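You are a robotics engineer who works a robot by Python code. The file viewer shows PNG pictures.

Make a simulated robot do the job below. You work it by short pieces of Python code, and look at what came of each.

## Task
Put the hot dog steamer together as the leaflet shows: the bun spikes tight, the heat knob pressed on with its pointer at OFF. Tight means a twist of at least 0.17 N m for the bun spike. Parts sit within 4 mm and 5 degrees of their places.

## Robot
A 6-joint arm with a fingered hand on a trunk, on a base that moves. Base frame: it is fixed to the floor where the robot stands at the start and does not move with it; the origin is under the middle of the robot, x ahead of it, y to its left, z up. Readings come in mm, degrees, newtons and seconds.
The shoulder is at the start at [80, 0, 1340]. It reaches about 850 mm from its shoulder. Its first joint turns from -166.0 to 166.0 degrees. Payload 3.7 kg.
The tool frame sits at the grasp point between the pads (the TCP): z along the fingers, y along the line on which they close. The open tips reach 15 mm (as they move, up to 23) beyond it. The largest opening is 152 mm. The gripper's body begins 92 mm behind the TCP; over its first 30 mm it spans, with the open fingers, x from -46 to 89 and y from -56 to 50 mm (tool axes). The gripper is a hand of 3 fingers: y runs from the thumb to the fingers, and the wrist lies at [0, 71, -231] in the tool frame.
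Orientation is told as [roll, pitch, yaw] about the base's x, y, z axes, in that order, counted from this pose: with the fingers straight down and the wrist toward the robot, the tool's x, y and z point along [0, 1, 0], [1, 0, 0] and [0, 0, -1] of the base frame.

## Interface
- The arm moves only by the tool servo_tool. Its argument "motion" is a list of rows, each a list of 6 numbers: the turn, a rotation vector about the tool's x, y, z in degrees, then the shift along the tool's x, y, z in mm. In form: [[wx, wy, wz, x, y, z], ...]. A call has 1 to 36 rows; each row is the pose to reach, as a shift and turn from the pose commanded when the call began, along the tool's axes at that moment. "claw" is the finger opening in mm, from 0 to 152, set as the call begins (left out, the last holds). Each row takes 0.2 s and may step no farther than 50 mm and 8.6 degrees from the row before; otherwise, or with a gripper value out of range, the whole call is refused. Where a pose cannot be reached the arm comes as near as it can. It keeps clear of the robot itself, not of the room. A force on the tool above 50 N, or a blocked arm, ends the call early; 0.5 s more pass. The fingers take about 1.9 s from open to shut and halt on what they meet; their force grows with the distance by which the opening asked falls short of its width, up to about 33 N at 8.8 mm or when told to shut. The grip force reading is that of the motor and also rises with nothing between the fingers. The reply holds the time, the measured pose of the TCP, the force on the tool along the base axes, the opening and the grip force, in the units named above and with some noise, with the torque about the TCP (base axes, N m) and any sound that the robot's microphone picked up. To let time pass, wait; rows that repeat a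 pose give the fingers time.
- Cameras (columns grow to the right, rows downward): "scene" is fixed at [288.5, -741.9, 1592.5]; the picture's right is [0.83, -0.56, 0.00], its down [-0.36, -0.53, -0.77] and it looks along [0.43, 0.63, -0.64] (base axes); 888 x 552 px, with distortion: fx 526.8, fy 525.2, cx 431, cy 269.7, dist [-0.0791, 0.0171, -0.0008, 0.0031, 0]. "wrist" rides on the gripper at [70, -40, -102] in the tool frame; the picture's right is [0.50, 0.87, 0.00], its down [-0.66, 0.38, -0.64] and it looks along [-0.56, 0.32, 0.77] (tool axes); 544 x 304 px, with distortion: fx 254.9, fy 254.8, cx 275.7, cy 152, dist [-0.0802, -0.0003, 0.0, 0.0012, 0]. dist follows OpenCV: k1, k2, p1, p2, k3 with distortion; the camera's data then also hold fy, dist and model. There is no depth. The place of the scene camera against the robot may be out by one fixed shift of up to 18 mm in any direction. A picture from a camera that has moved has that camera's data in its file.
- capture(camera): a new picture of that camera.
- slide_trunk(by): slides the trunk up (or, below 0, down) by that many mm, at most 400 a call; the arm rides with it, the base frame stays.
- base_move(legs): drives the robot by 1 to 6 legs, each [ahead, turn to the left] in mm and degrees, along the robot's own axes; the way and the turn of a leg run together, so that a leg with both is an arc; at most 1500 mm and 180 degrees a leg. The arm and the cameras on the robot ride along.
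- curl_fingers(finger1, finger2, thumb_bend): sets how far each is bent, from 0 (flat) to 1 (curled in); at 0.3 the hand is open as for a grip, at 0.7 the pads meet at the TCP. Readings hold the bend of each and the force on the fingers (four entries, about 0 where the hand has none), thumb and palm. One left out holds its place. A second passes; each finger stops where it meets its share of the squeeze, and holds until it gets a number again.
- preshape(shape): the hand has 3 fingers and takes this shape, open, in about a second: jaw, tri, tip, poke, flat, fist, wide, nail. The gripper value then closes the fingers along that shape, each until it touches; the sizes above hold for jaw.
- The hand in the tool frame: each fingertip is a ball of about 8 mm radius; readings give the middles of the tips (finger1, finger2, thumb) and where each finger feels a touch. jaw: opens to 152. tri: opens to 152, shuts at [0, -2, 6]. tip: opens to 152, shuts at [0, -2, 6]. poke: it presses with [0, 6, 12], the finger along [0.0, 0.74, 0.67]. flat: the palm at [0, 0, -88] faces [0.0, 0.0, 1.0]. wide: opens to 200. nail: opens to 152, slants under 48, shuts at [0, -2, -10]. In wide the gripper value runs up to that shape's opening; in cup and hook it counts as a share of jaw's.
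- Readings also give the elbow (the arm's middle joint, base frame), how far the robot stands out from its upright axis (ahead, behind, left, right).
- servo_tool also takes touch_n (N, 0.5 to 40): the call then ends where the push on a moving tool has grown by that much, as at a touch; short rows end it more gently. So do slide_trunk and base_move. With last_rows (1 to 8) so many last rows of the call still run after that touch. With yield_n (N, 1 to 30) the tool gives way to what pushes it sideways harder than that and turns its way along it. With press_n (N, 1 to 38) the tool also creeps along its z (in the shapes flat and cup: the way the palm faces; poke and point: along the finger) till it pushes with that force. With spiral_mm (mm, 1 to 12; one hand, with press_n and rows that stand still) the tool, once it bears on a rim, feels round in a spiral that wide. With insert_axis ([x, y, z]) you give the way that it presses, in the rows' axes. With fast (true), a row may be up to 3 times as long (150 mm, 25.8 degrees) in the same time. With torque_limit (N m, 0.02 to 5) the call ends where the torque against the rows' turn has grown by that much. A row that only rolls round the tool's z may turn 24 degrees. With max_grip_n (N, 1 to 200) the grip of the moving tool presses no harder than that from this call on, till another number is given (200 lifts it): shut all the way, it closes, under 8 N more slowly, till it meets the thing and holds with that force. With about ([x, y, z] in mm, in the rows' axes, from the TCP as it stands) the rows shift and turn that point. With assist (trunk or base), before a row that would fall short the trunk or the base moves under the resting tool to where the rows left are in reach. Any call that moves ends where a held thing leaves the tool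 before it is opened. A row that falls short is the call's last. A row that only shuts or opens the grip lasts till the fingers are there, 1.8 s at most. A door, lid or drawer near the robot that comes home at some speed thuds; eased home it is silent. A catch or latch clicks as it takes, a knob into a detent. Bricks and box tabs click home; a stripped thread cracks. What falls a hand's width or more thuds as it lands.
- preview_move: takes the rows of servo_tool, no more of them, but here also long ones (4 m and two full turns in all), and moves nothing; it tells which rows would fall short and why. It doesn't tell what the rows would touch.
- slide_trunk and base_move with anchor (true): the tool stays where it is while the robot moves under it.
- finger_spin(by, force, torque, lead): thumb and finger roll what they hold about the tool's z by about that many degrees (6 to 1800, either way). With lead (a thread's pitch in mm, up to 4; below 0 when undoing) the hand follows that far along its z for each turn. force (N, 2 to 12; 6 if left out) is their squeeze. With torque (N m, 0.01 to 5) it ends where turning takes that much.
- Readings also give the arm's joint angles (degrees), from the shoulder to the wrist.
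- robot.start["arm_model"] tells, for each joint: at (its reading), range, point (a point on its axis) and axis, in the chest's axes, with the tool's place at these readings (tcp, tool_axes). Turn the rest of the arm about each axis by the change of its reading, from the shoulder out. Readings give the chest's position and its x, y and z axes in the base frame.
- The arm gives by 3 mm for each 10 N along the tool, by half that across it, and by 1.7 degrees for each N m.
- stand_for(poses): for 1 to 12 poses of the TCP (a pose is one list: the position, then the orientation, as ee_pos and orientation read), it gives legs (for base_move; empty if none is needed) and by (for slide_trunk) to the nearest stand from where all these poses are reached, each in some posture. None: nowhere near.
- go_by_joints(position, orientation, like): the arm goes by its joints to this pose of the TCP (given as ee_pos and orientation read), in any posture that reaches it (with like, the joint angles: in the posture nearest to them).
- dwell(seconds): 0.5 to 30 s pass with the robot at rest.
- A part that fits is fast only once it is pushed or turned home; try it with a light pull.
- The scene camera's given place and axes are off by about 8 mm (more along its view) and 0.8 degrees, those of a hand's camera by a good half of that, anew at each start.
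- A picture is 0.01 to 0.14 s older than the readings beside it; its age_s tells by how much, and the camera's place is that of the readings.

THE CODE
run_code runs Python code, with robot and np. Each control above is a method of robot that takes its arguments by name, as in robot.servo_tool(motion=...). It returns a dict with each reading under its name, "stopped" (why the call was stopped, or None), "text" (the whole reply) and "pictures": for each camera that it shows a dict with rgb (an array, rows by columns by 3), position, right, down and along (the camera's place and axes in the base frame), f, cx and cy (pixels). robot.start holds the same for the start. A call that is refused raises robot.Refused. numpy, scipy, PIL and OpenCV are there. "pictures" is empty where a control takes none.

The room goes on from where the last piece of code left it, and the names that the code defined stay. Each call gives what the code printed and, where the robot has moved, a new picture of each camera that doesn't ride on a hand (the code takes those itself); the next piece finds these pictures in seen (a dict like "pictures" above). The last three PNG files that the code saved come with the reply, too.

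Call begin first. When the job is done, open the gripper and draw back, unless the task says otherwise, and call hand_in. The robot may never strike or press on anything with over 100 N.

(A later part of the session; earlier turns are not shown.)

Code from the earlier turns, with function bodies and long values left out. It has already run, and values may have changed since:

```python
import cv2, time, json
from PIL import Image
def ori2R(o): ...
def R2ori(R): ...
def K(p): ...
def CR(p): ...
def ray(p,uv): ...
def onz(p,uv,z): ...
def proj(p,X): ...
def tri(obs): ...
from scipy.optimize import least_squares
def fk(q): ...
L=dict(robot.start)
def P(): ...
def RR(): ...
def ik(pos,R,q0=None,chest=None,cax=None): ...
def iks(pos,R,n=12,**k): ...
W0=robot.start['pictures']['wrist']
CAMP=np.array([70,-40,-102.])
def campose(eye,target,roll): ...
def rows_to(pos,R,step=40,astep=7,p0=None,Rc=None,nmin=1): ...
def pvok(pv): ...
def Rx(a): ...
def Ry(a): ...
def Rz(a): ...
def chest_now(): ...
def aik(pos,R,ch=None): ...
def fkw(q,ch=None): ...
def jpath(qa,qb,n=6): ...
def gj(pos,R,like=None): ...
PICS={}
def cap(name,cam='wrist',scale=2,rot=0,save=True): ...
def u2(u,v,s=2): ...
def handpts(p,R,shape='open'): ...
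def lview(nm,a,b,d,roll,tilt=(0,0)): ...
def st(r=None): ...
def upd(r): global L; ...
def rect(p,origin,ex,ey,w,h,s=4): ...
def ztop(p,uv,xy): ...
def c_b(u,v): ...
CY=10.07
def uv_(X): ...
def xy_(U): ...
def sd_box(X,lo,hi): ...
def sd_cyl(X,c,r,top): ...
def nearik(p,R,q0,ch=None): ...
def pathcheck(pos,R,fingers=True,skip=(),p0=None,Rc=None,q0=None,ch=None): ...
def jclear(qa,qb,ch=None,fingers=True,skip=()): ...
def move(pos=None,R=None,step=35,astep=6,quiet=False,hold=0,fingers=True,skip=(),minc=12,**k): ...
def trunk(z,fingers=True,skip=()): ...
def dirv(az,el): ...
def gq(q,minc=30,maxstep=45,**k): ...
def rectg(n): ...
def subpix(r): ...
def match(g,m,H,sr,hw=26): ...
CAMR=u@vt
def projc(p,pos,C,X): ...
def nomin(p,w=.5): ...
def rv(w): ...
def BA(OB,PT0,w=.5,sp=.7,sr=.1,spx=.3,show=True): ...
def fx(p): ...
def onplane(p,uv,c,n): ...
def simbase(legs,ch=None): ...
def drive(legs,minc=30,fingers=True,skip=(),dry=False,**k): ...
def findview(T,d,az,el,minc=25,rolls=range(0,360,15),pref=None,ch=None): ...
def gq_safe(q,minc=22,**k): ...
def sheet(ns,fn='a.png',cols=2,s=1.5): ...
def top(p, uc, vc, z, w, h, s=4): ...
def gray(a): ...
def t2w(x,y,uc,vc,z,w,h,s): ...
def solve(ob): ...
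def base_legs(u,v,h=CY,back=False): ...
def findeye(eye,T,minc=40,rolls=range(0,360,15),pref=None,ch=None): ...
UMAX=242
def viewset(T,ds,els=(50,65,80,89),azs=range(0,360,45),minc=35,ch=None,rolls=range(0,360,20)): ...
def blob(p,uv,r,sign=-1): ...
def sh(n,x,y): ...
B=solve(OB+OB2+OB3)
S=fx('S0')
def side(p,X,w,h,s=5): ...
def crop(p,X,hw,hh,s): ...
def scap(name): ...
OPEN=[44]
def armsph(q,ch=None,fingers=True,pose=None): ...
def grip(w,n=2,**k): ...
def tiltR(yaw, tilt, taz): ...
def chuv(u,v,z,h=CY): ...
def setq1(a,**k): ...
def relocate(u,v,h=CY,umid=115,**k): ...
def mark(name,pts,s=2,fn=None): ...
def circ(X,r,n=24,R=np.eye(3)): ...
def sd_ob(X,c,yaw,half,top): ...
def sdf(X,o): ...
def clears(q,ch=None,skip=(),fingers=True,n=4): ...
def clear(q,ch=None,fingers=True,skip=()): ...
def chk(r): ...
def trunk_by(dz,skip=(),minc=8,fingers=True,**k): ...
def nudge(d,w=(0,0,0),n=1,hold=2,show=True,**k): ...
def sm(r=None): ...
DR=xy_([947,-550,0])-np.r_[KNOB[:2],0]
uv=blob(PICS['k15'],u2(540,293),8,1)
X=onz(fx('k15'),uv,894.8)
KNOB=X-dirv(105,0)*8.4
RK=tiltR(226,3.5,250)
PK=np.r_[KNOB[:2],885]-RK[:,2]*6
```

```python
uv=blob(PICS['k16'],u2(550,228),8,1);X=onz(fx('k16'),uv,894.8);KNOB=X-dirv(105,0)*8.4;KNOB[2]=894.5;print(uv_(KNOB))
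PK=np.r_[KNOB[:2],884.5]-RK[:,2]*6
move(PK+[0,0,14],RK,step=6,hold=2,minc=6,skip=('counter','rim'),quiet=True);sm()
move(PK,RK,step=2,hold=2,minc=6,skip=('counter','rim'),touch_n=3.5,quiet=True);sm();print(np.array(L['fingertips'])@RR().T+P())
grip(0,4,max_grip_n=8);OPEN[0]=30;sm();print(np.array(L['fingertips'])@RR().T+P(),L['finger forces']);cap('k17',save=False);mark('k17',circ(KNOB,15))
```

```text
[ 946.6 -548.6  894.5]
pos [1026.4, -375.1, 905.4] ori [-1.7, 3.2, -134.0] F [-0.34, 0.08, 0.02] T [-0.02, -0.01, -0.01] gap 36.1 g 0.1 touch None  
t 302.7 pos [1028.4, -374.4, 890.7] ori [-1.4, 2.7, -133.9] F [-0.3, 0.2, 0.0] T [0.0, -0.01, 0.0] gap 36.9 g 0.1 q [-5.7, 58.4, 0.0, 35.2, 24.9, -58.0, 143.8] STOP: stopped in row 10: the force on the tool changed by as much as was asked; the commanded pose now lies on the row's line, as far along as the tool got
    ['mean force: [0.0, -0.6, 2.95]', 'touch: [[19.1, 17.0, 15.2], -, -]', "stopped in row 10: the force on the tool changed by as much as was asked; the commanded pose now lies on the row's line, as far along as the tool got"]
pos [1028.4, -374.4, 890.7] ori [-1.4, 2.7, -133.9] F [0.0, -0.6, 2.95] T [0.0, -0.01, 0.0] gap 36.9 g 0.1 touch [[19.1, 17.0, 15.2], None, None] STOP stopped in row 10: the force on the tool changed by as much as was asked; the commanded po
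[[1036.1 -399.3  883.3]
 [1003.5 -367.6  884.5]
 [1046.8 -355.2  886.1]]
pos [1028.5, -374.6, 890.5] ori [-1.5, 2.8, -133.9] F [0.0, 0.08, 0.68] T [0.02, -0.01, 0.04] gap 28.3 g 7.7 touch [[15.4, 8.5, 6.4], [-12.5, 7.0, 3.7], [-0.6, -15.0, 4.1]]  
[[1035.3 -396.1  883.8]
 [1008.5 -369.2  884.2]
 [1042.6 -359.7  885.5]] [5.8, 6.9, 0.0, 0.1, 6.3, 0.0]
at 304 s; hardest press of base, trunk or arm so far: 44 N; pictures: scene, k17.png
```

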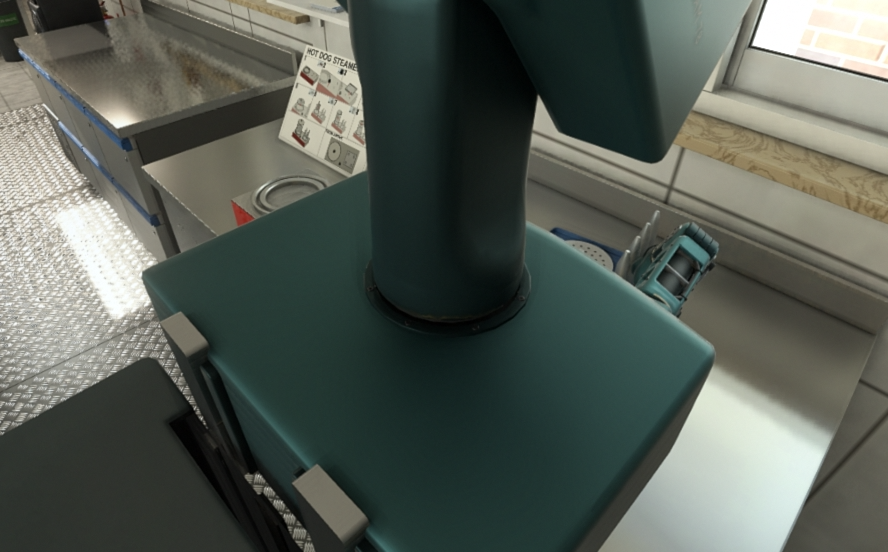

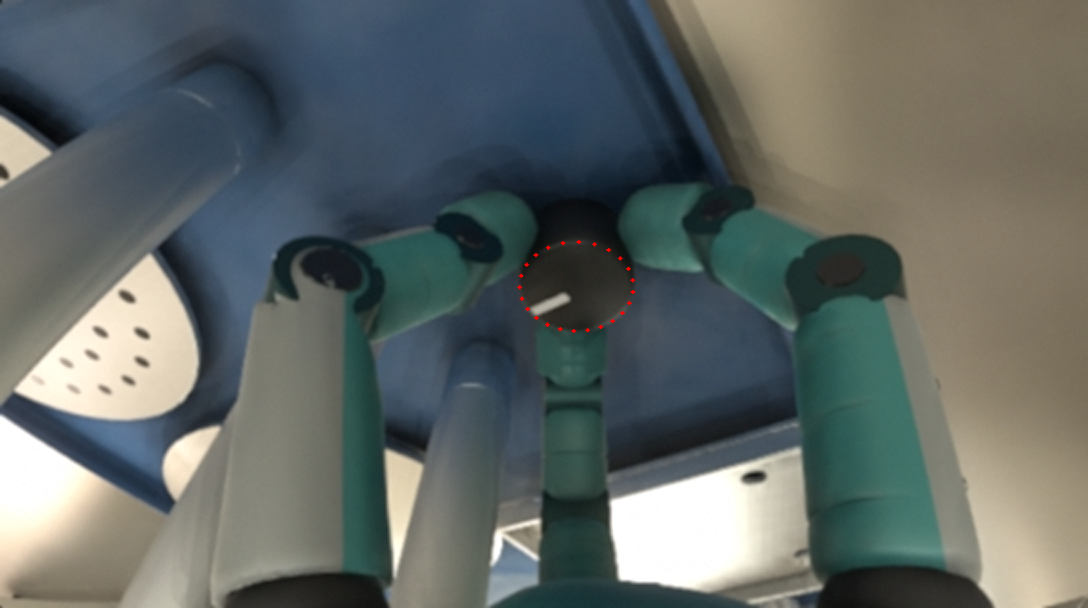

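```python
TK=(P(),RR())
chk(nudge([0,0,10],n=4,hold=3));print(L['finger forces']);upd(robot.dwell(seconds=1.5));sm();cap('k18',save=False)
if L['finger_gap']>25:
    trunk_by(1476-chest_now()[2]);upd(robot.dwell(seconds=.5));sm();cap('k19',save=False)
    kt=TK[1].T@(KNOB-TK[0]);print(kt)
    sheet([crop('k17',KNOB,45,40,6),crop('k18',PICS['k18']['tcp']+PICS['k18']['R']@kt,45,40,6),crop('k19',P()+RR()@kt,45,40,6)],cols=3,s=1)
```

```text
pos [1028.8, -373.6, 900.6] ori [-1.5, 2.8, -133.9] F [0.25, -0.23, 0.08] T [0.0, 0.0, 0.03] gap 28.3 g 7.9 touch [[14.5, 7.9, 5.9], [-12.9, 7.1, 5.4], [0.4, -15.4, 4.0]]  
[5.9, 6.9, 0.0, 0.0, 6.3, 0.0]
pos [1028.8, -373.6, 900.6] ori [-1.5, 2.8, -134.0] F [0.13, -0.06, -0.1] T [0.01, -0.01, -0.04] gap 28.3 g 7.6 touch [[15.8, 7.8, 5.5], [-12.5, 7.1, 4.9], [-0.6, -15.6, 4.1]]  
t 309.9 pos [1028.0, -372.6, 1091.2] ori [-1.5, 2.8, -133.9] F [0.3, -0.9, 0.2] T [-0.01, 0.02, 0.02] gap 27.8 g 8.0 q [-5.7, 58.2, 0.0, 37.5, 24.4, -59.9, 144.9] STOP: None
    ['touch: [[15.1, 8.6, 6.6], [-12.4, 7.5, 4.8], [0.2, -15.7, 4.0]]']
pos [1028.0, -374.2, 1090.8] ori [-1.5, 2.8, -134.0] F [-0.25, 0.0, -0.18] T [0.01, -0.01, 0.0] gap 28.2 g 8.3 touch [[14.3, 8.0, 6.3], [-12.3, 7.5, 5.0], [0.1, -14.1, 3.5]]  
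[-0.5  0.2 -4. ]
at 310 s; hardest press of base, trunk or arm so far: 44 N; pictures: scene, a.png
```

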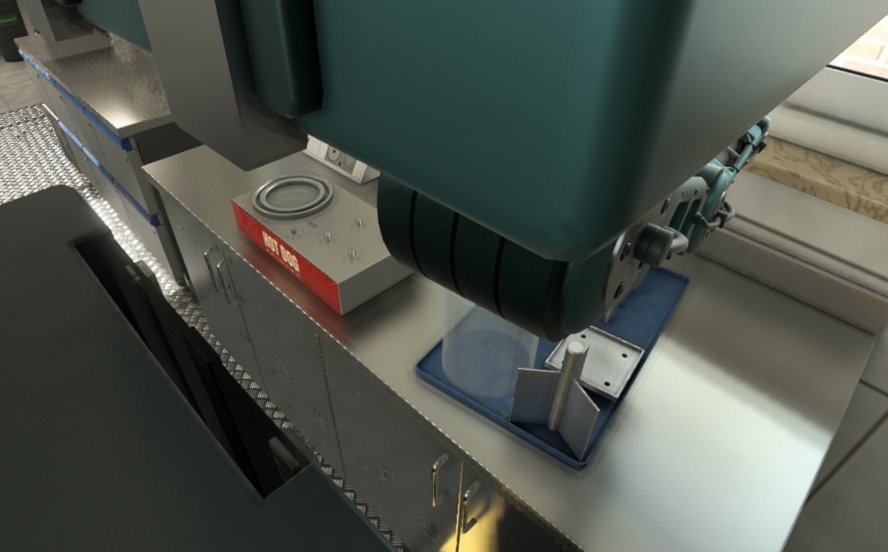

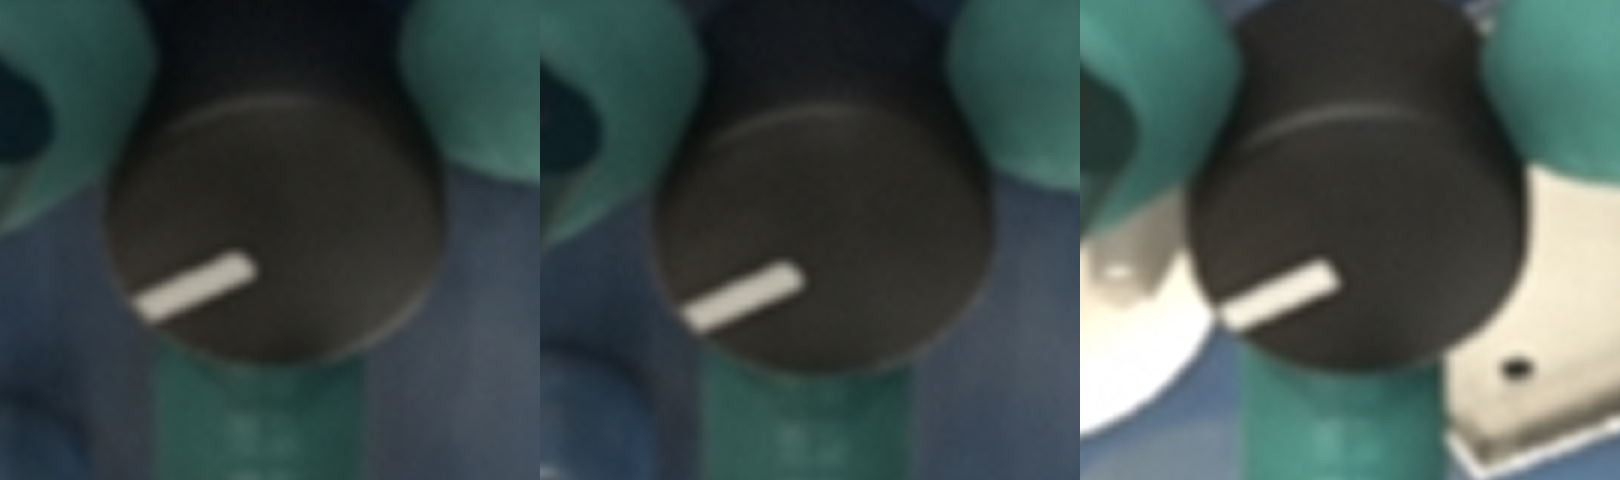

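```python
def carry(q1=None,sign=None):
    q=np.array(L['joint angles']);s=np.sign(q[6]) if sign is None else sign
    qq=np.array([q[0] if q1 is None else q1,56.4,0,78.5,24.6*s,-101,152.7*s]);return gq(qq,minc=20)
def drive(legs,minc=30,fingers=True,skip=(),**k):
    cs=simbase(legs);w=min((clear(L['joint angles'],c,fingers,skip) for c in cs),key=lambda c:c[0]);um=max(uv_(c[:3])[0] for c in cs)
    if w[0]<minc or um>UMAX: raise RuntimeError('drive unsafe %s %s'%(w,um))
    r=chk(upd(robot.base_move(legs=[[float(a),float(b)] for a,b in legs],**k)));c=chest_now();print('   base',uv_(c[:3]),round(c[3],1),'clear',w,'gap',r['finger_gap'],r['grasp_force']);return r
carry();setq1(-40)
relocate(15,50)
cap('k20',save=False)
q=aik(xy_([560,0,1120]),ori2R([0,0,130]))[0][1];print(q)
qa=np.array(L['joint angles']);qa[0]=q[0];gq(qa)
qb=qa.copy();qb[4]=q[4];qb[6]=q[6];gq(qb);gq(q);upd(robot.dwell(seconds=.5));sm();cap('k21',save=False)
sheet([crop(n,PICS[n]['tcp']+PICS[n]['R']@kt,45,45,6) for n in ('k19','k20','k21')],cols=3,s=1)
```

```text
t 312.3 pos [958.3, -395.2, 1245.9] ori [-0.1, -0.1, -124.8] F [0.1, -0.5, -0.4] T [0.02, 0.03, 0.01] gap 28.1 g 7.9 q [-5.7, 56.3, 0.0, 78.6, 24.5, -101.0, 152.9] STOP: None
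    ['touch: [[15.5, 7.8, 6.5], [-13.1, 6.7, 5.5], [0.0, -14.7, 3.8]]']
t 314.0 pos [752.5, -129.8, 1245.6] ori [0.0, -0.1, -90.6] F [0.4, -0.6, -0.7] T [-0.02, -0.01, 0.01] gap 28.1 g 7.8 q [-40.0, 56.2, 0.0, 78.8, 24.5, -101.0, 153.0] STOP: None
    ['touch: [[15.4, 8.4, 6.0], [-13.4, 7.4, 4.9], [0.2, -15.7, 3.7]]']
   base [ 117.7 -658.7 1477.7] 10.2 clear (161, 'tip', 'glass') gap 28.1 7.9
   base [   6.    45.2 1477.2] 10.9 clear (155, 'tip', 'glass') gap 27.7 8.7
[  -1.2   33.     0.    96.7  -36.  -104.9 -135.3]
t 329.3 pos [620.8, 223.2, 1245.9] ori [-0.3, 0.1, -128.7] F [-0.4, -0.2, -1.0] T [0.03, 0.0, 0.02] gap 28.4 g 6.0 q [-1.1, 56.0, 0.0, 79.2, 24.8, -101.2, 153.2] STOP: None
    ['touch: [[14.7, 7.0, 4.2], [-12.1, 5.9, 5.7], [0.7, -16.2, 3.6]]']
t 339.7 pos [659.3, 115.7, 1255.0] ori [-6.7, 5.3, 131.4] F [0.0, -0.2, -0.7] T [0.0, 0.02, -0.02] gap 29.4 g 5.6 q [-1.2, 56.1, 0.0, 78.9, -36.0, -101.2, -135.4] STOP: None
    ['touch: [[15.0, 6.9, 5.0], [-13.4, 6.6, 5.3], [-0.1, -16.5, 4.4]]']
t 341.1 pos [551.0, 98.2, 1119.2] ori [0.0, 0.3, 130.0] F [-0.9, 0.0, 0.0] T [0.0, -0.04, 0.01] gap 29.5 g 6.3 q [-1.3, 32.9, 0.0, 96.9, -36.2, -104.9, -135.4] STOP: None
    ['touch: [[15.8, 6.8, 5.0], [-12.9, 6.4, 6.1], [-0.8, -16.1, 4.6]]']
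pos [550.6, 98.0, 1119.1] ori [0.1, 0.2, 130.0] F [0.16, -0.11, -0.09] T [-0.01, 0.01, -0.01] gap 29.3 g 5.8 touch [[14.8, 7.0, 4.8], [-12.9, 5.8, 5.4], [0.3, -16.2, 4.5]]
at 342 s; hardest press of base, trunk or arm so far: 44 N; pictures: scene, a.png
```

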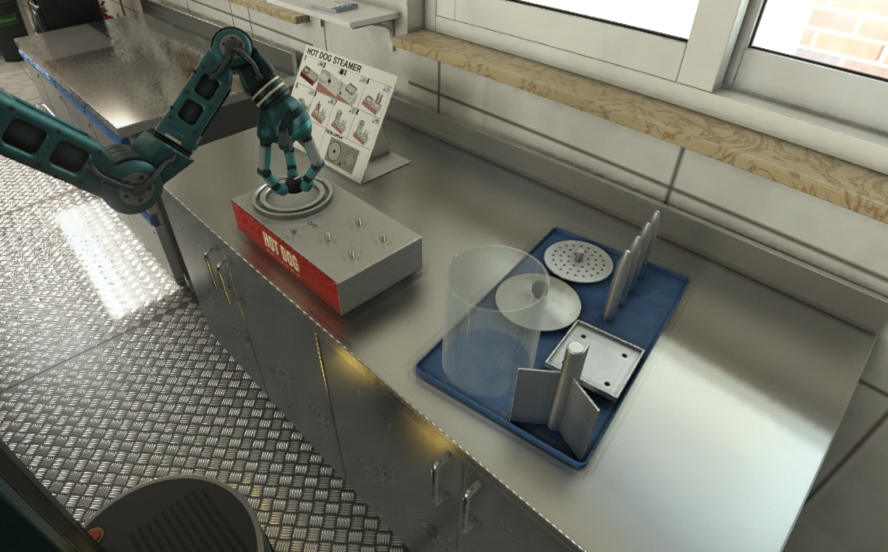

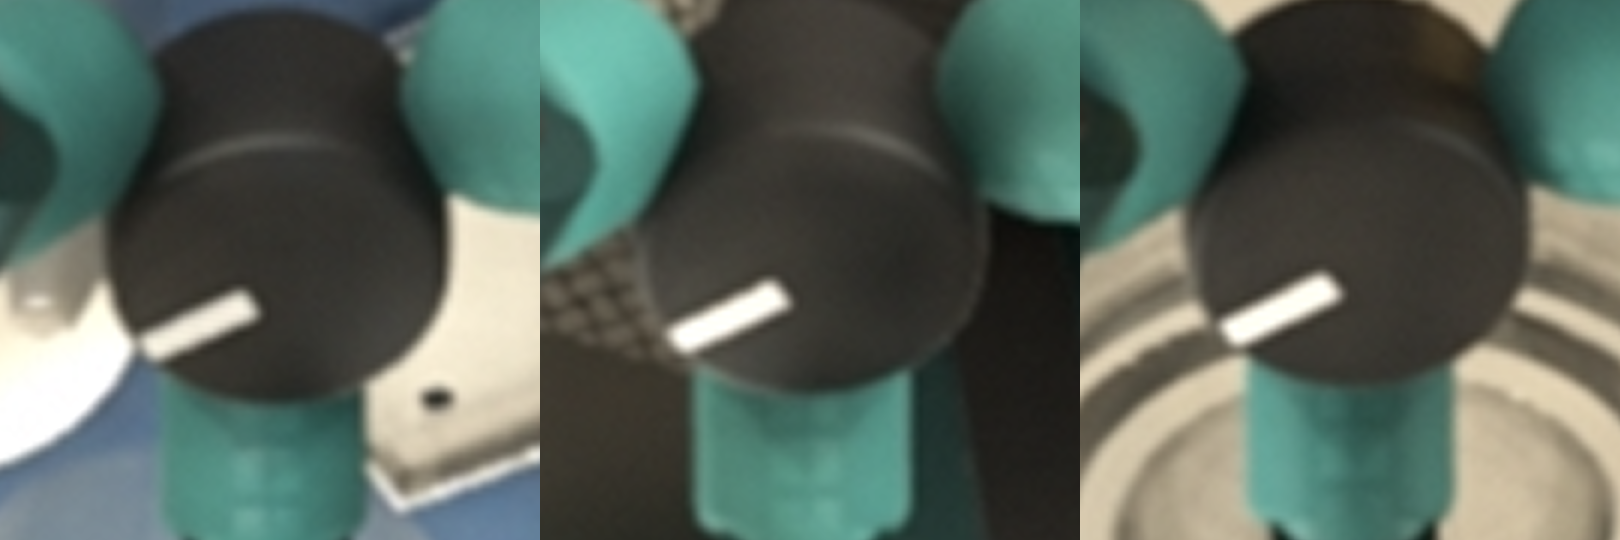

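```python
def camT():
    allp=[p for p in PICS.values() if p['f']<500 and 'tcp' in p]
    off=np.mean([p['R'].T@(p['position']-p['tcp']) for p in allp],0)
    pos=(off+CAMP)/2+CAMR@B['he'][:3];C=CAMR@rv(B['he'][3:])
    return dict(W0,position=pos,right=C[:,0],down=C[:,1],along=C[:,2])
CT=camT();print(CT['position'])
def inhand(name): return dict(CT,rgb=PICS[name]['rgb'])
def zoom(p,x0,y0,w,h,s,pts=None,col=(255,0,0)):
    M=np.array([[1/s,0,x0+.5/s-.5],[0,1/s,y0+.5/s-.5]]);a=cv2.warpAffine(p['rgb'],M,(int(w*s),int(h*s)),flags=cv2.INTER_CUBIC|cv2.WARP_INVERSE_MAP)
    if pts is not None:
        for u,v in proj(p,np.array(pts).reshape(-1,3)):
            u=(u-x0+.5)*s-.5;v=(v-y0+.5)*s-.5
            if abs(u)<9000 and abs(v)<9000: cv2.circle(a,(int(round(u*16)),int(round(v*16))),24,col,-1,cv2.LINE_AA,4)
    return a
def unz(x,y,x0,y0,s): return np.array([x0+(x+.5)/s-.5,y0+(y+.5)/s-.5])
Image.fromarray(zoom(inhand('k21'),240,85,100,100,10)).save('a.png')
```

```text
[  70.   -47.1 -109.5]
at 342 s; hardest press of base, trunk or arm so far: 44 N; pictures: a.png
```

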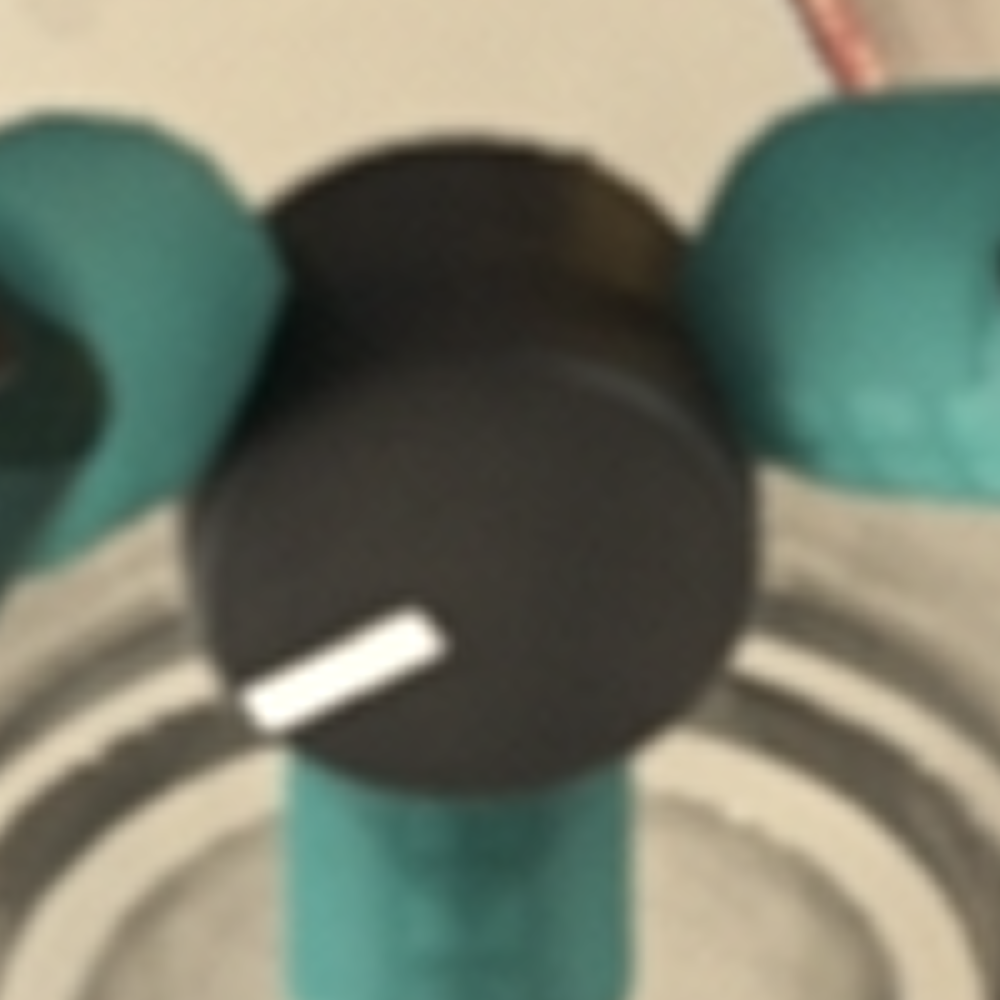

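```python
def cdist(p,c,Rm,r,uv):
    q=proj(p,circ(c,r,360,Rm));return np.array([np.sign(np.linalg.norm(u-q.mean(0))-np.linalg.norm(q[np.argmin(np.linalg.norm(q-u,axis=1))]-q.mean(0)))*np.linalg.norm(q-u,axis=1).min() for u in uv])
def cres(p,c,Rm,r,uv):
    # radial miss (mm) of rays on the circle's plane
    X=np.array([onplane(p,u,c,Rm[:,2]) for u in uv]);return np.linalg.norm(X-c,axis=1)-r
p=inhand('k21')
bot=[unz(*a,240,85,10) for a in ((270,207),(350,153),(460,135),(570,157),(660,207))]
topf=[unz(*a,240,85,10) for a in ((185,520),(205,635),(290,743),(370,783),(470,798),(570,783),(650,742),(725,665),(762,540))]
def kf(x):
    Rm=rv([x[3],x[4],0]);c=x[:3]
    return np.r_[cres(p,c+Rm[:,2]*20.5,Rm,15,bot)/.2,cres(p,c+Rm[:,2]*1.0,Rm,14.6,topf)/.2,(x[2]+4)/1.5,x[3:5]/5]
s=least_squares(kf,[0,0,-4,0,0]);print(s.x,s.fun);kc=s.x[:3];kR=rv([s.x[3],s.x[4],0])
print('tilt at pick',(TK[1].T@[0,0,-1.]*57.3),'now',kR[:,2]*57.3)
a=onplane(p,unz(428,622,240,85,10),kc-kR[:,2]*.3,kR[:,2]);b=onplane(p,unz(258,715,240,85,10),kc-kR[:,2]*.3,kR[:,2]);print(a,b,np.degrees(np.arctan2(*(b-a)[1::-1])),np.degrees(np.arctan2(*(b-kc)[1::-1])))
Image.fromarray(zoom(p,240,85,100,100,8,np.vstack([circ(kc+kR[:,2]*20.5,15,36,kR),circ(kc+kR[:,2],14.6,36,kR),kc]))).save('a.png')
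```

```text
[ 4.2 -2.5 -9.1 -2.6 -4.3] [ 0.6  1.4 -0.1 -0.9  0.8  0.7 -1.5 -0.4  0.4  0.8  1.1  0.2 -0.4 -0.3 -3.4 -0.5 -0.9]
tilt at pick [ 1.5  2.8 57.2] now [-4.3  2.6 57.1]
[ 1.  -3.3 -9.6] [ -8.4  -8.  -10.1] -153.24301903149606 -156.18800704647137
at 342 s; hardest press of base, trunk or arm so far: 44 N; pictures: a.png
```

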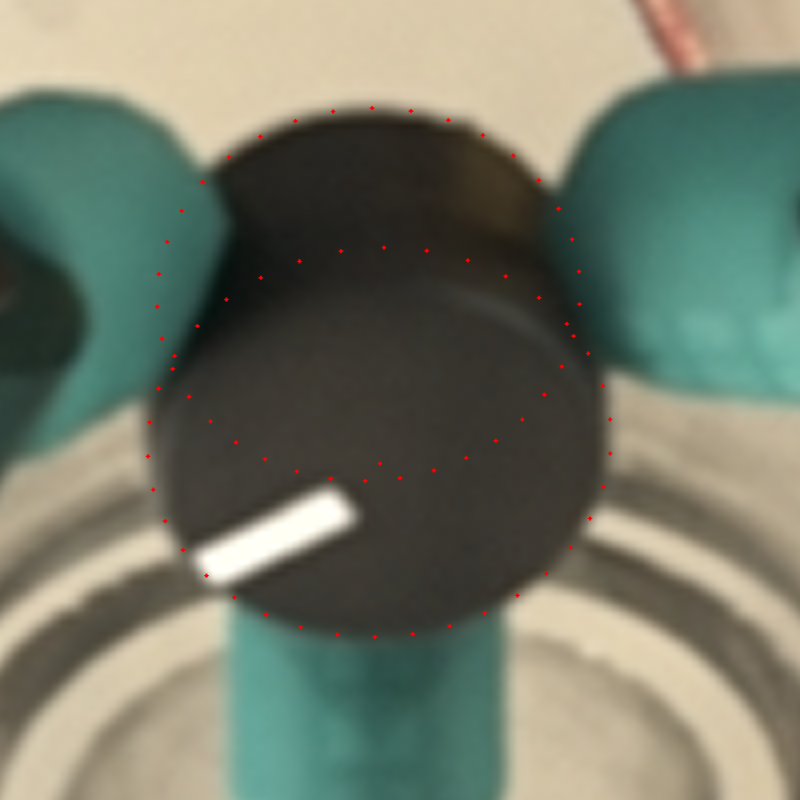

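```python
def kf(x):
    Rm=rv([x[3],x[4],0]);c=x[:3];r=x[5];mid=c+Rm[:,2]*(5-c[2])
    return np.r_[cres(p,c+Rm[:,2]*20.8,Rm,r-.2,bot)/.2,cres(p,c+Rm[:,2]*2.0,Rm,r,[topf[0],topf[-1]])/.2,cres(p,c+Rm[:,2]*.8,Rm,r-.9,topf[2:7])/.2,(mid[:2]-[1.2,-.6])/.5,(x[2]+4)/2,x[3:5]/5,(r-15.4)/.3,
      (onplane(p,unz(343,668,240,85,10),c-Rm[:,2]*.3,Rm[:,2])-c)@np.array([-.89,-.45,0])/.3-8.4/.3]
s=least_squares(kf,[0,0,-4,0,0,15.4]);print(s.x,s.fun);kc=s.x[:3];kR=rv([s.x[3],s.x[4],0])
print('tilt at pick',(TK[1].T@[0,0,-1.]*57.3),'now',kR[:,2]*57.3)
a=onplane(p,unz(428,622,240,85,10),kc-kR[:,2]*.3,kR[:,2]);b=onplane(p,unz(258,715,240,85,10),kc-kR[:,2]*.3,kR[:,2]);print(a,b,np.degrees(np.arctan2(*(b-a)[1::-1])),np.degrees(np.arctan2(*(b-kc)[1::-1])))
Image.fromarray(np.hstack([zoom(p,240,85,100,100,7,np.vstack([circ(kc+kR[:,2]*20.8,15.2,36,kR),circ(kc+kR[:,2]*.8,14.5,36,kR),kc])),zoom(fx('k17'),240,85,100,100,7,np.vstack([circ(KNOB-[0,0,20.8],15.2,36),circ(KNOB-[0,0,.8],14.5,36),KNOB]))])).save('a.png')
```

```text
[ 1.5 -0.7 -6.5  0.  -0.3 15.6] [ 0.2  1.8  0.7 -0.6  0.5 -1.4 -2.4 -1.1  0.2  1.1  1.4  0.1  0.4 -0.2 -1.2  0.  -0.1  0.7 -0.9]
tilt at pick [ 1.5  2.8 57.2] now [-0.3 -0.  57.3]
[-0.9 -2.1 -6.8] [-10.9  -6.8  -6.9] -154.8681862195195 -153.8938541138237
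at 342 s; hardest press of base, trunk or arm so far: 44 N; pictures: a.png
```

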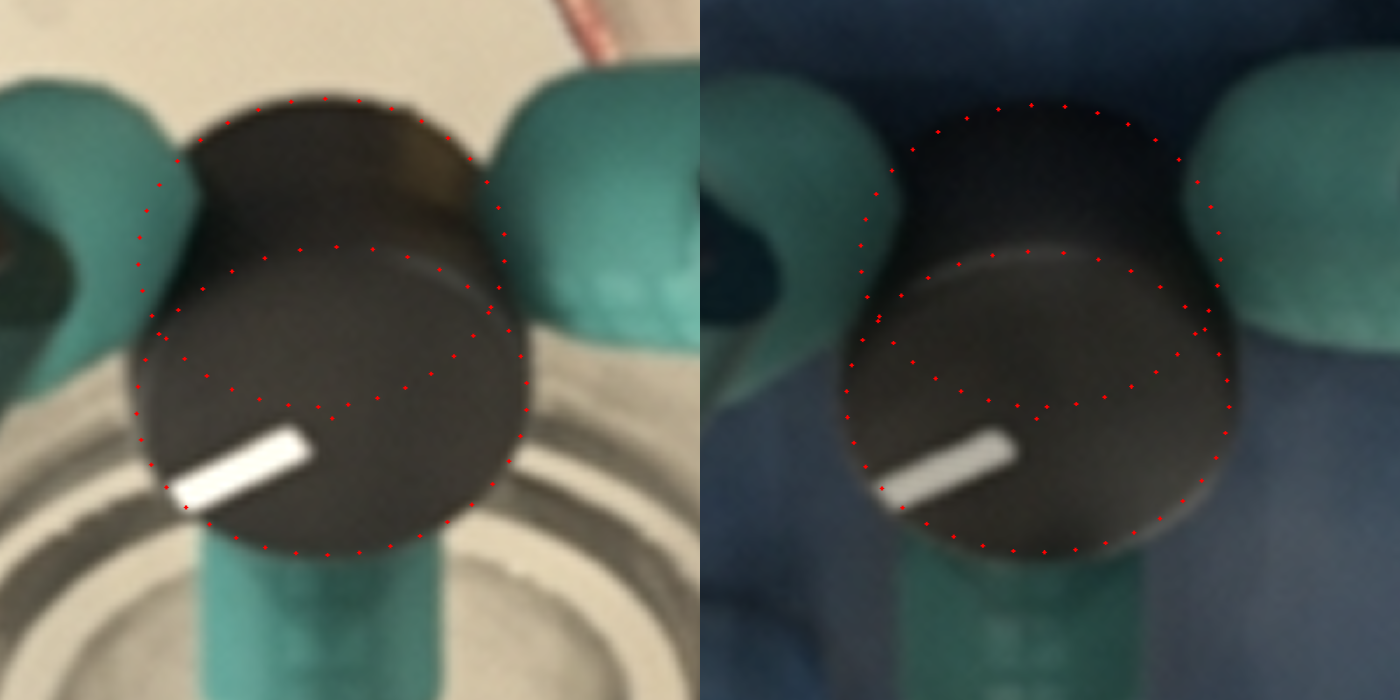

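```python
SHF=B['pts']['shaft'];KB=np.array([1.2,-.6,16]);RKP=ori2R([0,0,125.1])
def tcpfor(X,R,loc): return np.array(X)-R@np.array(loc)
move(tcpfor(SHF+[0,0,50],RKP,KB),RKP,hold=2,quiet=True);move(tcpfor(SHF+[0,0,50],RKP,KB),RKP,hold=2,quiet=True);sm();cap('k22',save=False)
su=uv_(SHF);ktop=P()+RR()@[1.2,-.6,-6];print(uv_(ktop),su)
a=top('k22',su[0]+15,su[1],SHF[2],90,90,7);cv2.circle(a,(315,420),3,(255,0,0),-1)
b=top('k22',uv_(ktop)[0],uv_(ktop)[1],ktop[2],45,45,14);cv2.line(b,(315,0),(315,630),(255,0,0),1)
c_=top('k22',su[0]+15,su[1],965.8,90,90,7);o=uv_(B['pts']['OFF']);cv2.circle(c_,(int(315-(o[1]-su[1])*7),int(315-(o[0]-su[0]-15)*7)),3,(255,0,0),-1);cv2.circle(c_,(315,420),3,(255,0,0),-1)
sheet([a,c_,b],cols=3,s=.9)
```

```text
pos [555.9, 161.4, 1045.7] ori [0.2, 0.0, 125.0] F [-0.05, -0.05, -0.45] T [0.02, -0.03, 0.01] gap 27.7 g 5.3 touch [[15.2, 7.2, 5.2], [-12.9, 5.7, 4.3], [-0.5, -15.8, 4.5]]  
[ 574.7   60.7 1051.7] [574.5  63.2 978.2]
at 344 s; hardest press of base, trunk or arm so far: 44 N; pictures: scene, a.png
```

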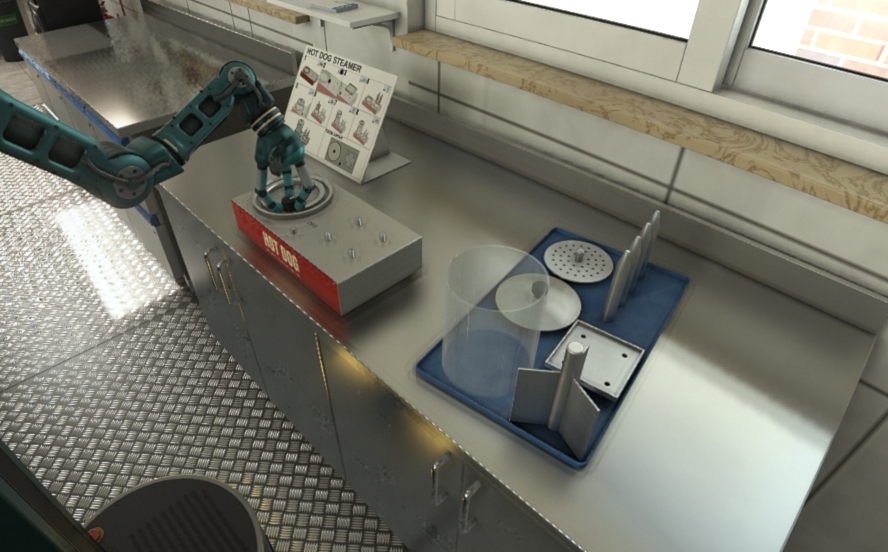

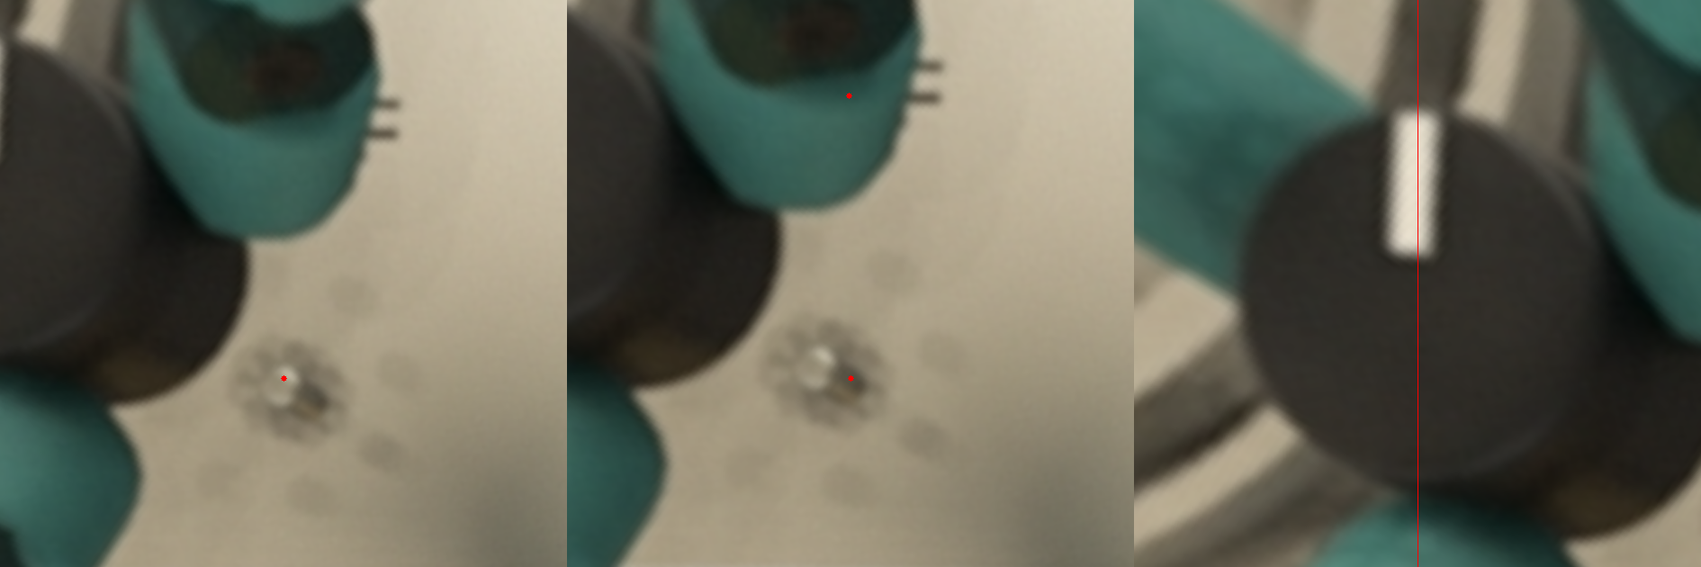

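```python
def fused(name):
    p=fx(name);R=CR(p)@CR(CT).T;return p['position']-R@CT['position'],R
def ptrdir(name,c,s=10):
    u=uv_(c);g=gray(top(name,u[0],u[1],c[2],32,32,s));ys,xs=np.mgrid[:g.shape[0],:g.shape[1]];m=np.hypot(xs-16*s+.5,ys-16*s+.5)<13.0*s
    w=np.clip(g-(g[m].max()+np.median(g[m]))/2,0,None)*m;mx=(w*xs).sum()/w.sum();my=(w*ys).sum()/w.sum()
    C=np.cov(np.c_[xs.ravel()-mx,ys.ravel()-my].T,aweights=w.ravel());e=np.linalg.eigh(C)[1][:,1];e=e*np.sign(e@[mx-16*s,my-16*s])
    return CY+np.degrees(np.arctan2(-e[0],-e[1]))
pf,Rf=fused('k22');print(pf,R2ori(Rf),ptrdir('k22',pf+Rf@[1.2,-.6,-6]))
obs=t2w(285/.9,382/.9,su[0]+15,su[1],SHF[2],90,90,7);kb=pf+Rf@KB;err=obs-kb;print('shaft seen',obs,'knob',kb,err)
dy=9.6-ptrdir('k22',pf+Rf@[1.2,-.6,-6])
nudge([err[0],err[1],-38],w=[0,0,dy],n=5,hold=2);cap('k23',save=False);pf,Rf=fused('k23');print('knob bottom',pf+Rf@KB,'shaft',SHF,ptrdir('k23',pf+Rf@[1.2,-.6,-6]))
```

```text
[ 555.5  161.9 1045.3] [  0.2   0.  125. ] 6.635737562764412
shaft seen [554.  162.2 978.2] knob [ 554.8  160.7 1029.3] [ -0.8   1.6 -51.1]
pos [555.8, 164.5, 1005.6] ori [0.0, 0.0, 127.9] F [-0.08, 0.32, -0.4] T [-0.01, 0.0, 0.0] gap 27.9 g 5.9 touch [[15.1, 6.3, 4.9], [-13.2, 5.6, 5.5], [0.3, -16.0, 3.7]]  
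knob bottom [555.6 163.  990.7] shaft [554.6 162.7 978.2] 9.792646881608038
at 346 s; hardest press of base, trunk or arm so far: 44 N; pictures: scene
```

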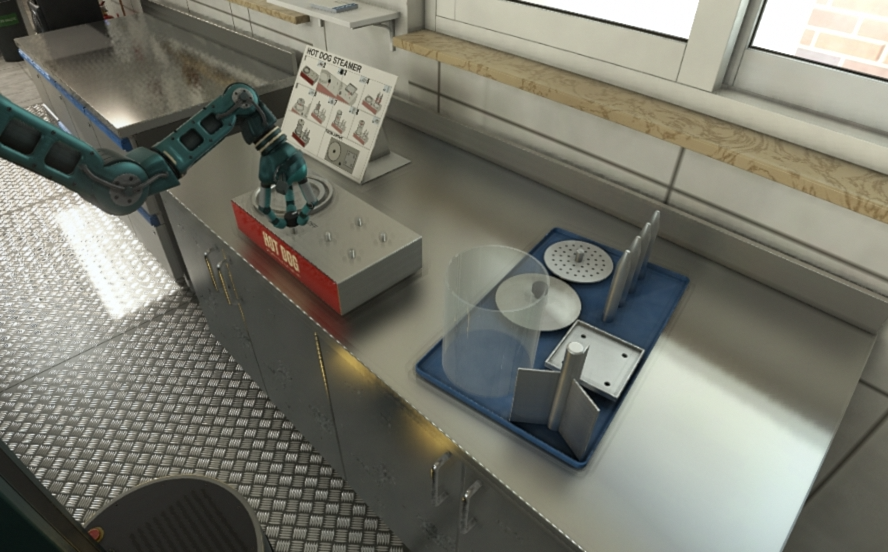

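```python
nudge([-.7,-.2,-8],n=3,hold=2)
r=nudge([0,0,-16],n=16,hold=0,touch_n=2.5);print(r['text'].split('\n')[-3:])
upd(robot.dwell(seconds=.5));sm();cap('k24',save=False);pf,Rf=fused('k24');print('knob bottom',pf+Rf@KB)
Image.fromarray(zoom(inhand('k24'),200,60,180,150,5,np.vstack([circ(kc+kR[:,2]*20.8,15.2,36,kR),circ(kc+kR[:,2]*.8,14.5,36,kR),kc]))).save('a.png')
```

```text
pos [556.6, 162.9, 997.9] ori [0.0, 0.0, 127.9] F [0.06, -0.06, -0.01] T [0.0, 0.01, -0.01] gap 28.4 g 5.8 touch [[15.1, 8.0, 5.1], [-13.2, 6.0, 5.3], [0.1, -15.9, 3.9]]  
pos [555.2, 164.7, 982.3] ori [0.0, 0.0, 127.9] F [0.8, 0.8, 0.0] T [0.02, 0.0, 0.02] gap 27.9 g 5.7 touch [[15.6, 6.8, 4.8], [-13.0, 5.6, 4.4], [-0.5, -15.7, 4.3]]  
['chest position: [-2.1, 45.4, 1477.2]', 'chest axes: [[0.9821, 0.1885, 0.0], [-0.1885, 0.9821, 0.0], [0.0, 0.0, 1.0]]', 'hardest press of base, trunk or arm so far: 44 N']
pos [555.2, 164.7, 982.3] ori [0.0, 0.0, 127.9] F [-0.36, 0.27, -0.13] T [0.0, -0.03, 0.0] gap 27.9 g 5.7 touch [[15.0, 7.4, 5.0], [-12.3, 5.9, 4.9], [0.5, -16.5, 3.7]]  
knob bottom [554.4 163.5 966.8]
at 352 s; hardest press of base, trunk or arm so far: 44 N; pictures: scene, a.png
```

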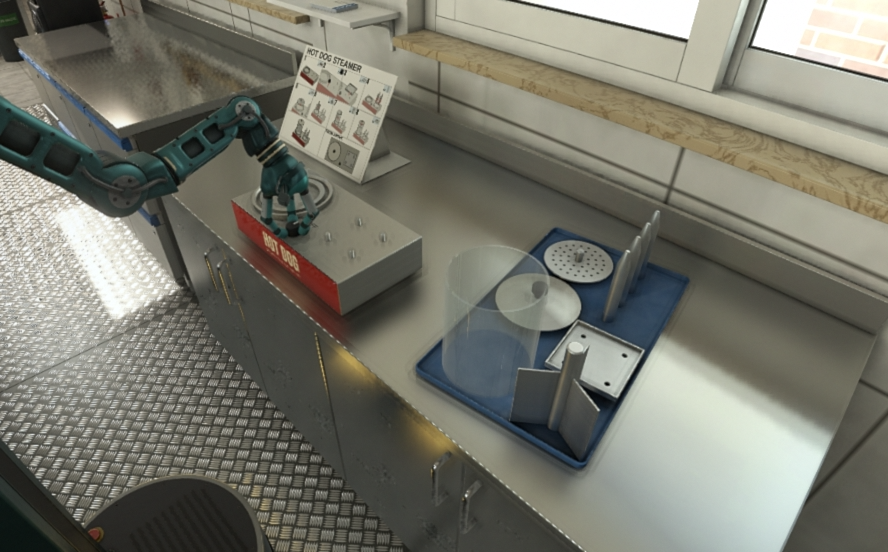

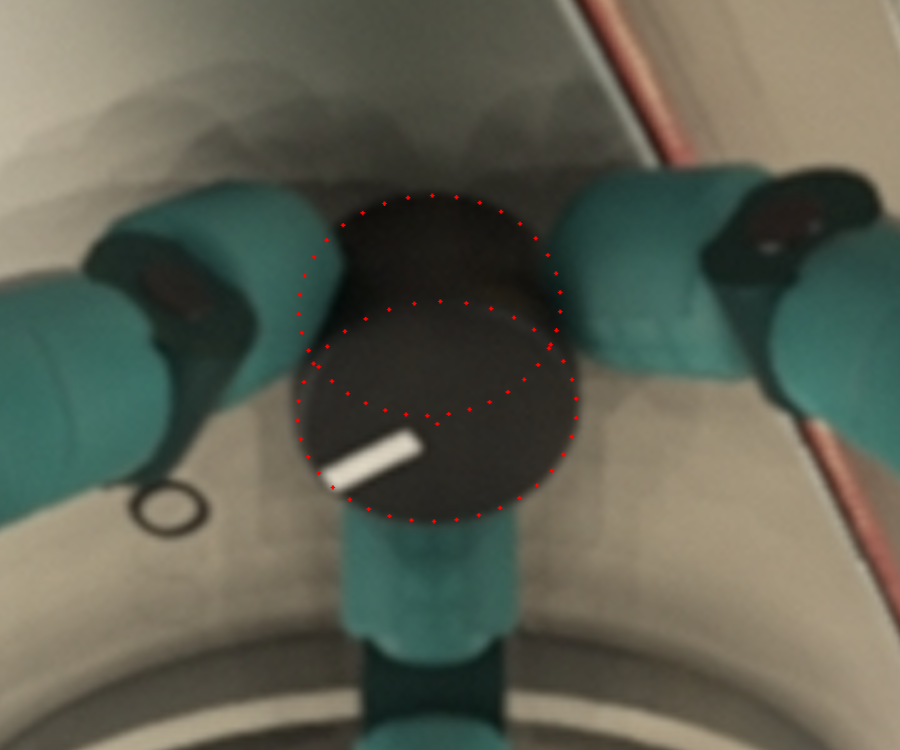

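```python
def extra(r=None):
    r=r or L
    return [l for l in r['text'].split('\n') if not any(l.startswith(k) for k in ('t:','ee_pos','orientation','wrist_force','wrist_torque','finger_gap','grasp_force','shape','bend','finger forces','fingertips','joint angles','elbow','trunk travel','robot x','stands out','chest ','hardest press of base, trunk or arm so far: 44 N','joints allow','mean force','touch:'))]
def sm(r=None):
    r=r or L;print('pos',r['ee_pos'],'ori',r['orientation'],'F',r.get('mean force',r['wrist_force']),'T',r['wrist_torque'],'gap',r['finger_gap'],'g',r['grasp_force'],'touch',r.get('touch'),extra(r) or '')
for i in range(7):
    nudge([0,0,-1],hold=3)
    if L['mean force'][2]>9: break
cap('k25',save=False)
Image.fromarray(zoom(inhand('k25'),200,60,180,150,5,np.vstack([circ(kc+kR[:,2]*20.8,15.2,36,kR),circ(kc+kR[:,2]*.8,14.5,36,kR),kc]))).save('a.png')
```

```text
pos [554.5, 164.9, 981.8] ori [0.0, 0.0, 127.9] F [0.0, 0.21, 0.01] T [-0.02, -0.01, -0.01] gap 28.1 g 5.5 touch [[15.2, 7.0, 5.6], [-13.1, 5.9, 4.7], [1.1, -15.3, 3.6]] 
pos [554.3, 164.0, 980.0] ori [0.0, 0.0, 127.9] F [0.15, 0.16, 0.5] T [0.03, 0.01, 0.0] gap 28.5 g 5.1 touch [[15.0, 7.0, 5.0], [-12.3, 6.9, 5.7], [-0.5, -15.6, 3.7]] 
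pos [554.3, 164.1, 979.7] ori [0.0, 0.0, 127.9] F [0.09, 0.3, 1.92] T [0.03, -0.01, -0.02] gap 28.6 g 8.0 touch [[15.2, 7.2, 5.1], [-13.8, 7.6, 6.7], [0.1, -17.0, 3.2]] 
pos [554.4, 164.2, 979.6] ori [-0.1, 0.0, 127.9] F [0.47, 0.22, 4.14] T [-0.01, 0.02, 0.04] gap 28.6 g 7.8 touch [[14.5, 6.9, 5.1], [-14.3, 6.6, 8.7], [0.1, -17.3, 4.9]] 
pos [554.4, 164.2, 979.6] ori [-0.1, 0.1, 127.9] F [0.27, 0.06, 4.24] T [0.01, -0.02, 0.02] gap 28.7 g 7.7 touch [[14.6, 6.1, 5.3], [-14.2, 8.3, 7.7], [-0.9, -17.1, 5.3]] 
pos [554.4, 164.3, 979.5] ori [-0.1, 0.1, 127.9] F [-0.11, 0.21, 5.88] T [0.0, -0.03, 0.0] gap 28.7 g 8.0 touch [[15.2, 6.7, 5.2], [-14.5, 7.3, 8.5], [0.1, -16.9, 6.2]] 
pos [554.4, 164.3, 979.5] ori [-0.2, 0.1, 128.0] F [-0.26, 0.07, 8.21] T [-0.02, -0.03, 0.03] gap 28.1 g 7.9 touch [[14.7, 6.8, 4.8], [-14.0, 8.1, 9.5], [-0.3, -16.6, 5.8]]
at 361 s; hardest press of base, trunk or arm so far: 44 N; pictures: scene, a.png
```

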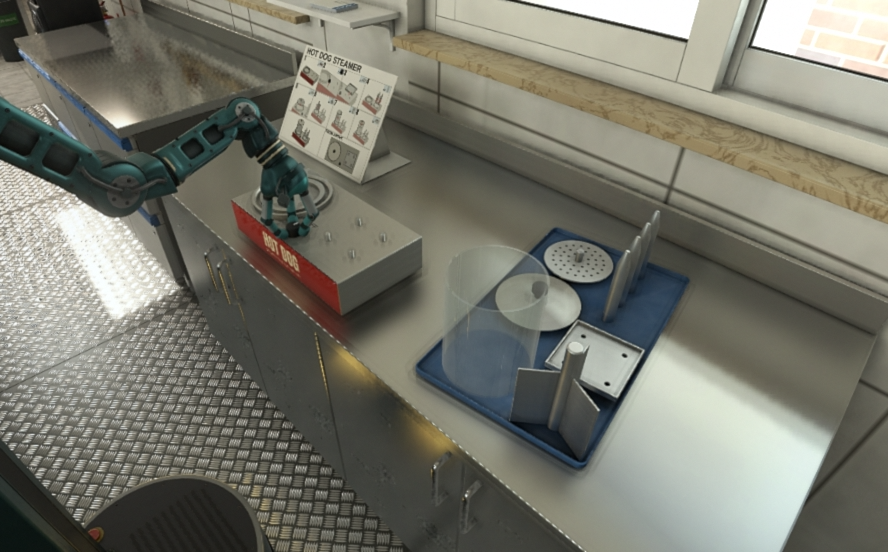

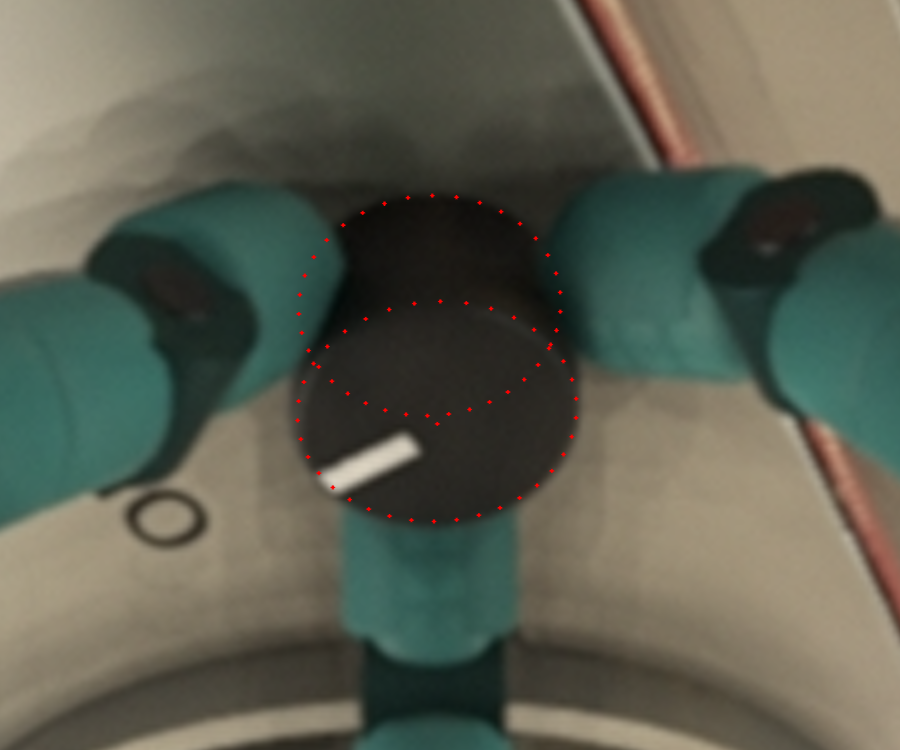

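```python
nudge([0,0,4.5],n=2,hold=2);grip(42,3);sm();nudge([0,0,60],n=4,hold=2);cap('k26',save=False);scap('k26s')
KT=np.r_[SHF[:2],987.5];print(ptrdir('k26',KT))
uv=blob(PICS['k26'],proj(fx('k26'),KT+dirv(9.5,0)*8.4),7,1);uv2=blob(PICS['k26s'],proj(S,KT+dirv(9.5,0)*8.4),3,1);X,e=tri([(fx('k26'),uv),(S,uv2)]);print(X,X-dirv(9.5,0)*8.4,e)
ims=[]
for n in ('k26','k26s'):
    a=top(n,su[0],su[1],KT[2],60,60,10);cv2.line(a,(300,0),(300,600),(255,0,0),1);cv2.circle(a,(300,300),160,(255,0,0),1);ims.append(a)
sheet(ims,s=1)
```

```text
pos [554.1, 163.9, 979.8] ori [0.0, -0.1, 127.9] F [0.29, 0.13, 0.75] T [0.04, 0.04, -0.01] gap 28.1 g 8.0 touch [[14.7, 7.9, 4.5], [-13.5, 6.0, 6.4], [0.0, -16.3, 3.8]] 
pos [554.2, 163.9, 979.5] ori [0.0, -0.1, 127.9] F [0.11, 0.26, 0.49] T [-0.05, 0.0, -0.02] gap 39.8 g 0.1 touch [[22.1, 12.0, 14.6], None, [-0.4, -28.6, 14.6]] 
pos [555.1, 165.0, 1039.0] ori [0.0, -0.1, 128.0] F [-0.36, -0.29, 0.27] T [0.03, 0.0, 0.01] gap 42.5 g 0.0 touch None 
11.729907548822457
[562.6 164.5 987.1] [554.3 163.1 987.1] [0.1, 0.0]
at 365 s; hardest press of base, trunk or arm so far: 44 N; pictures: scene, a.png
```

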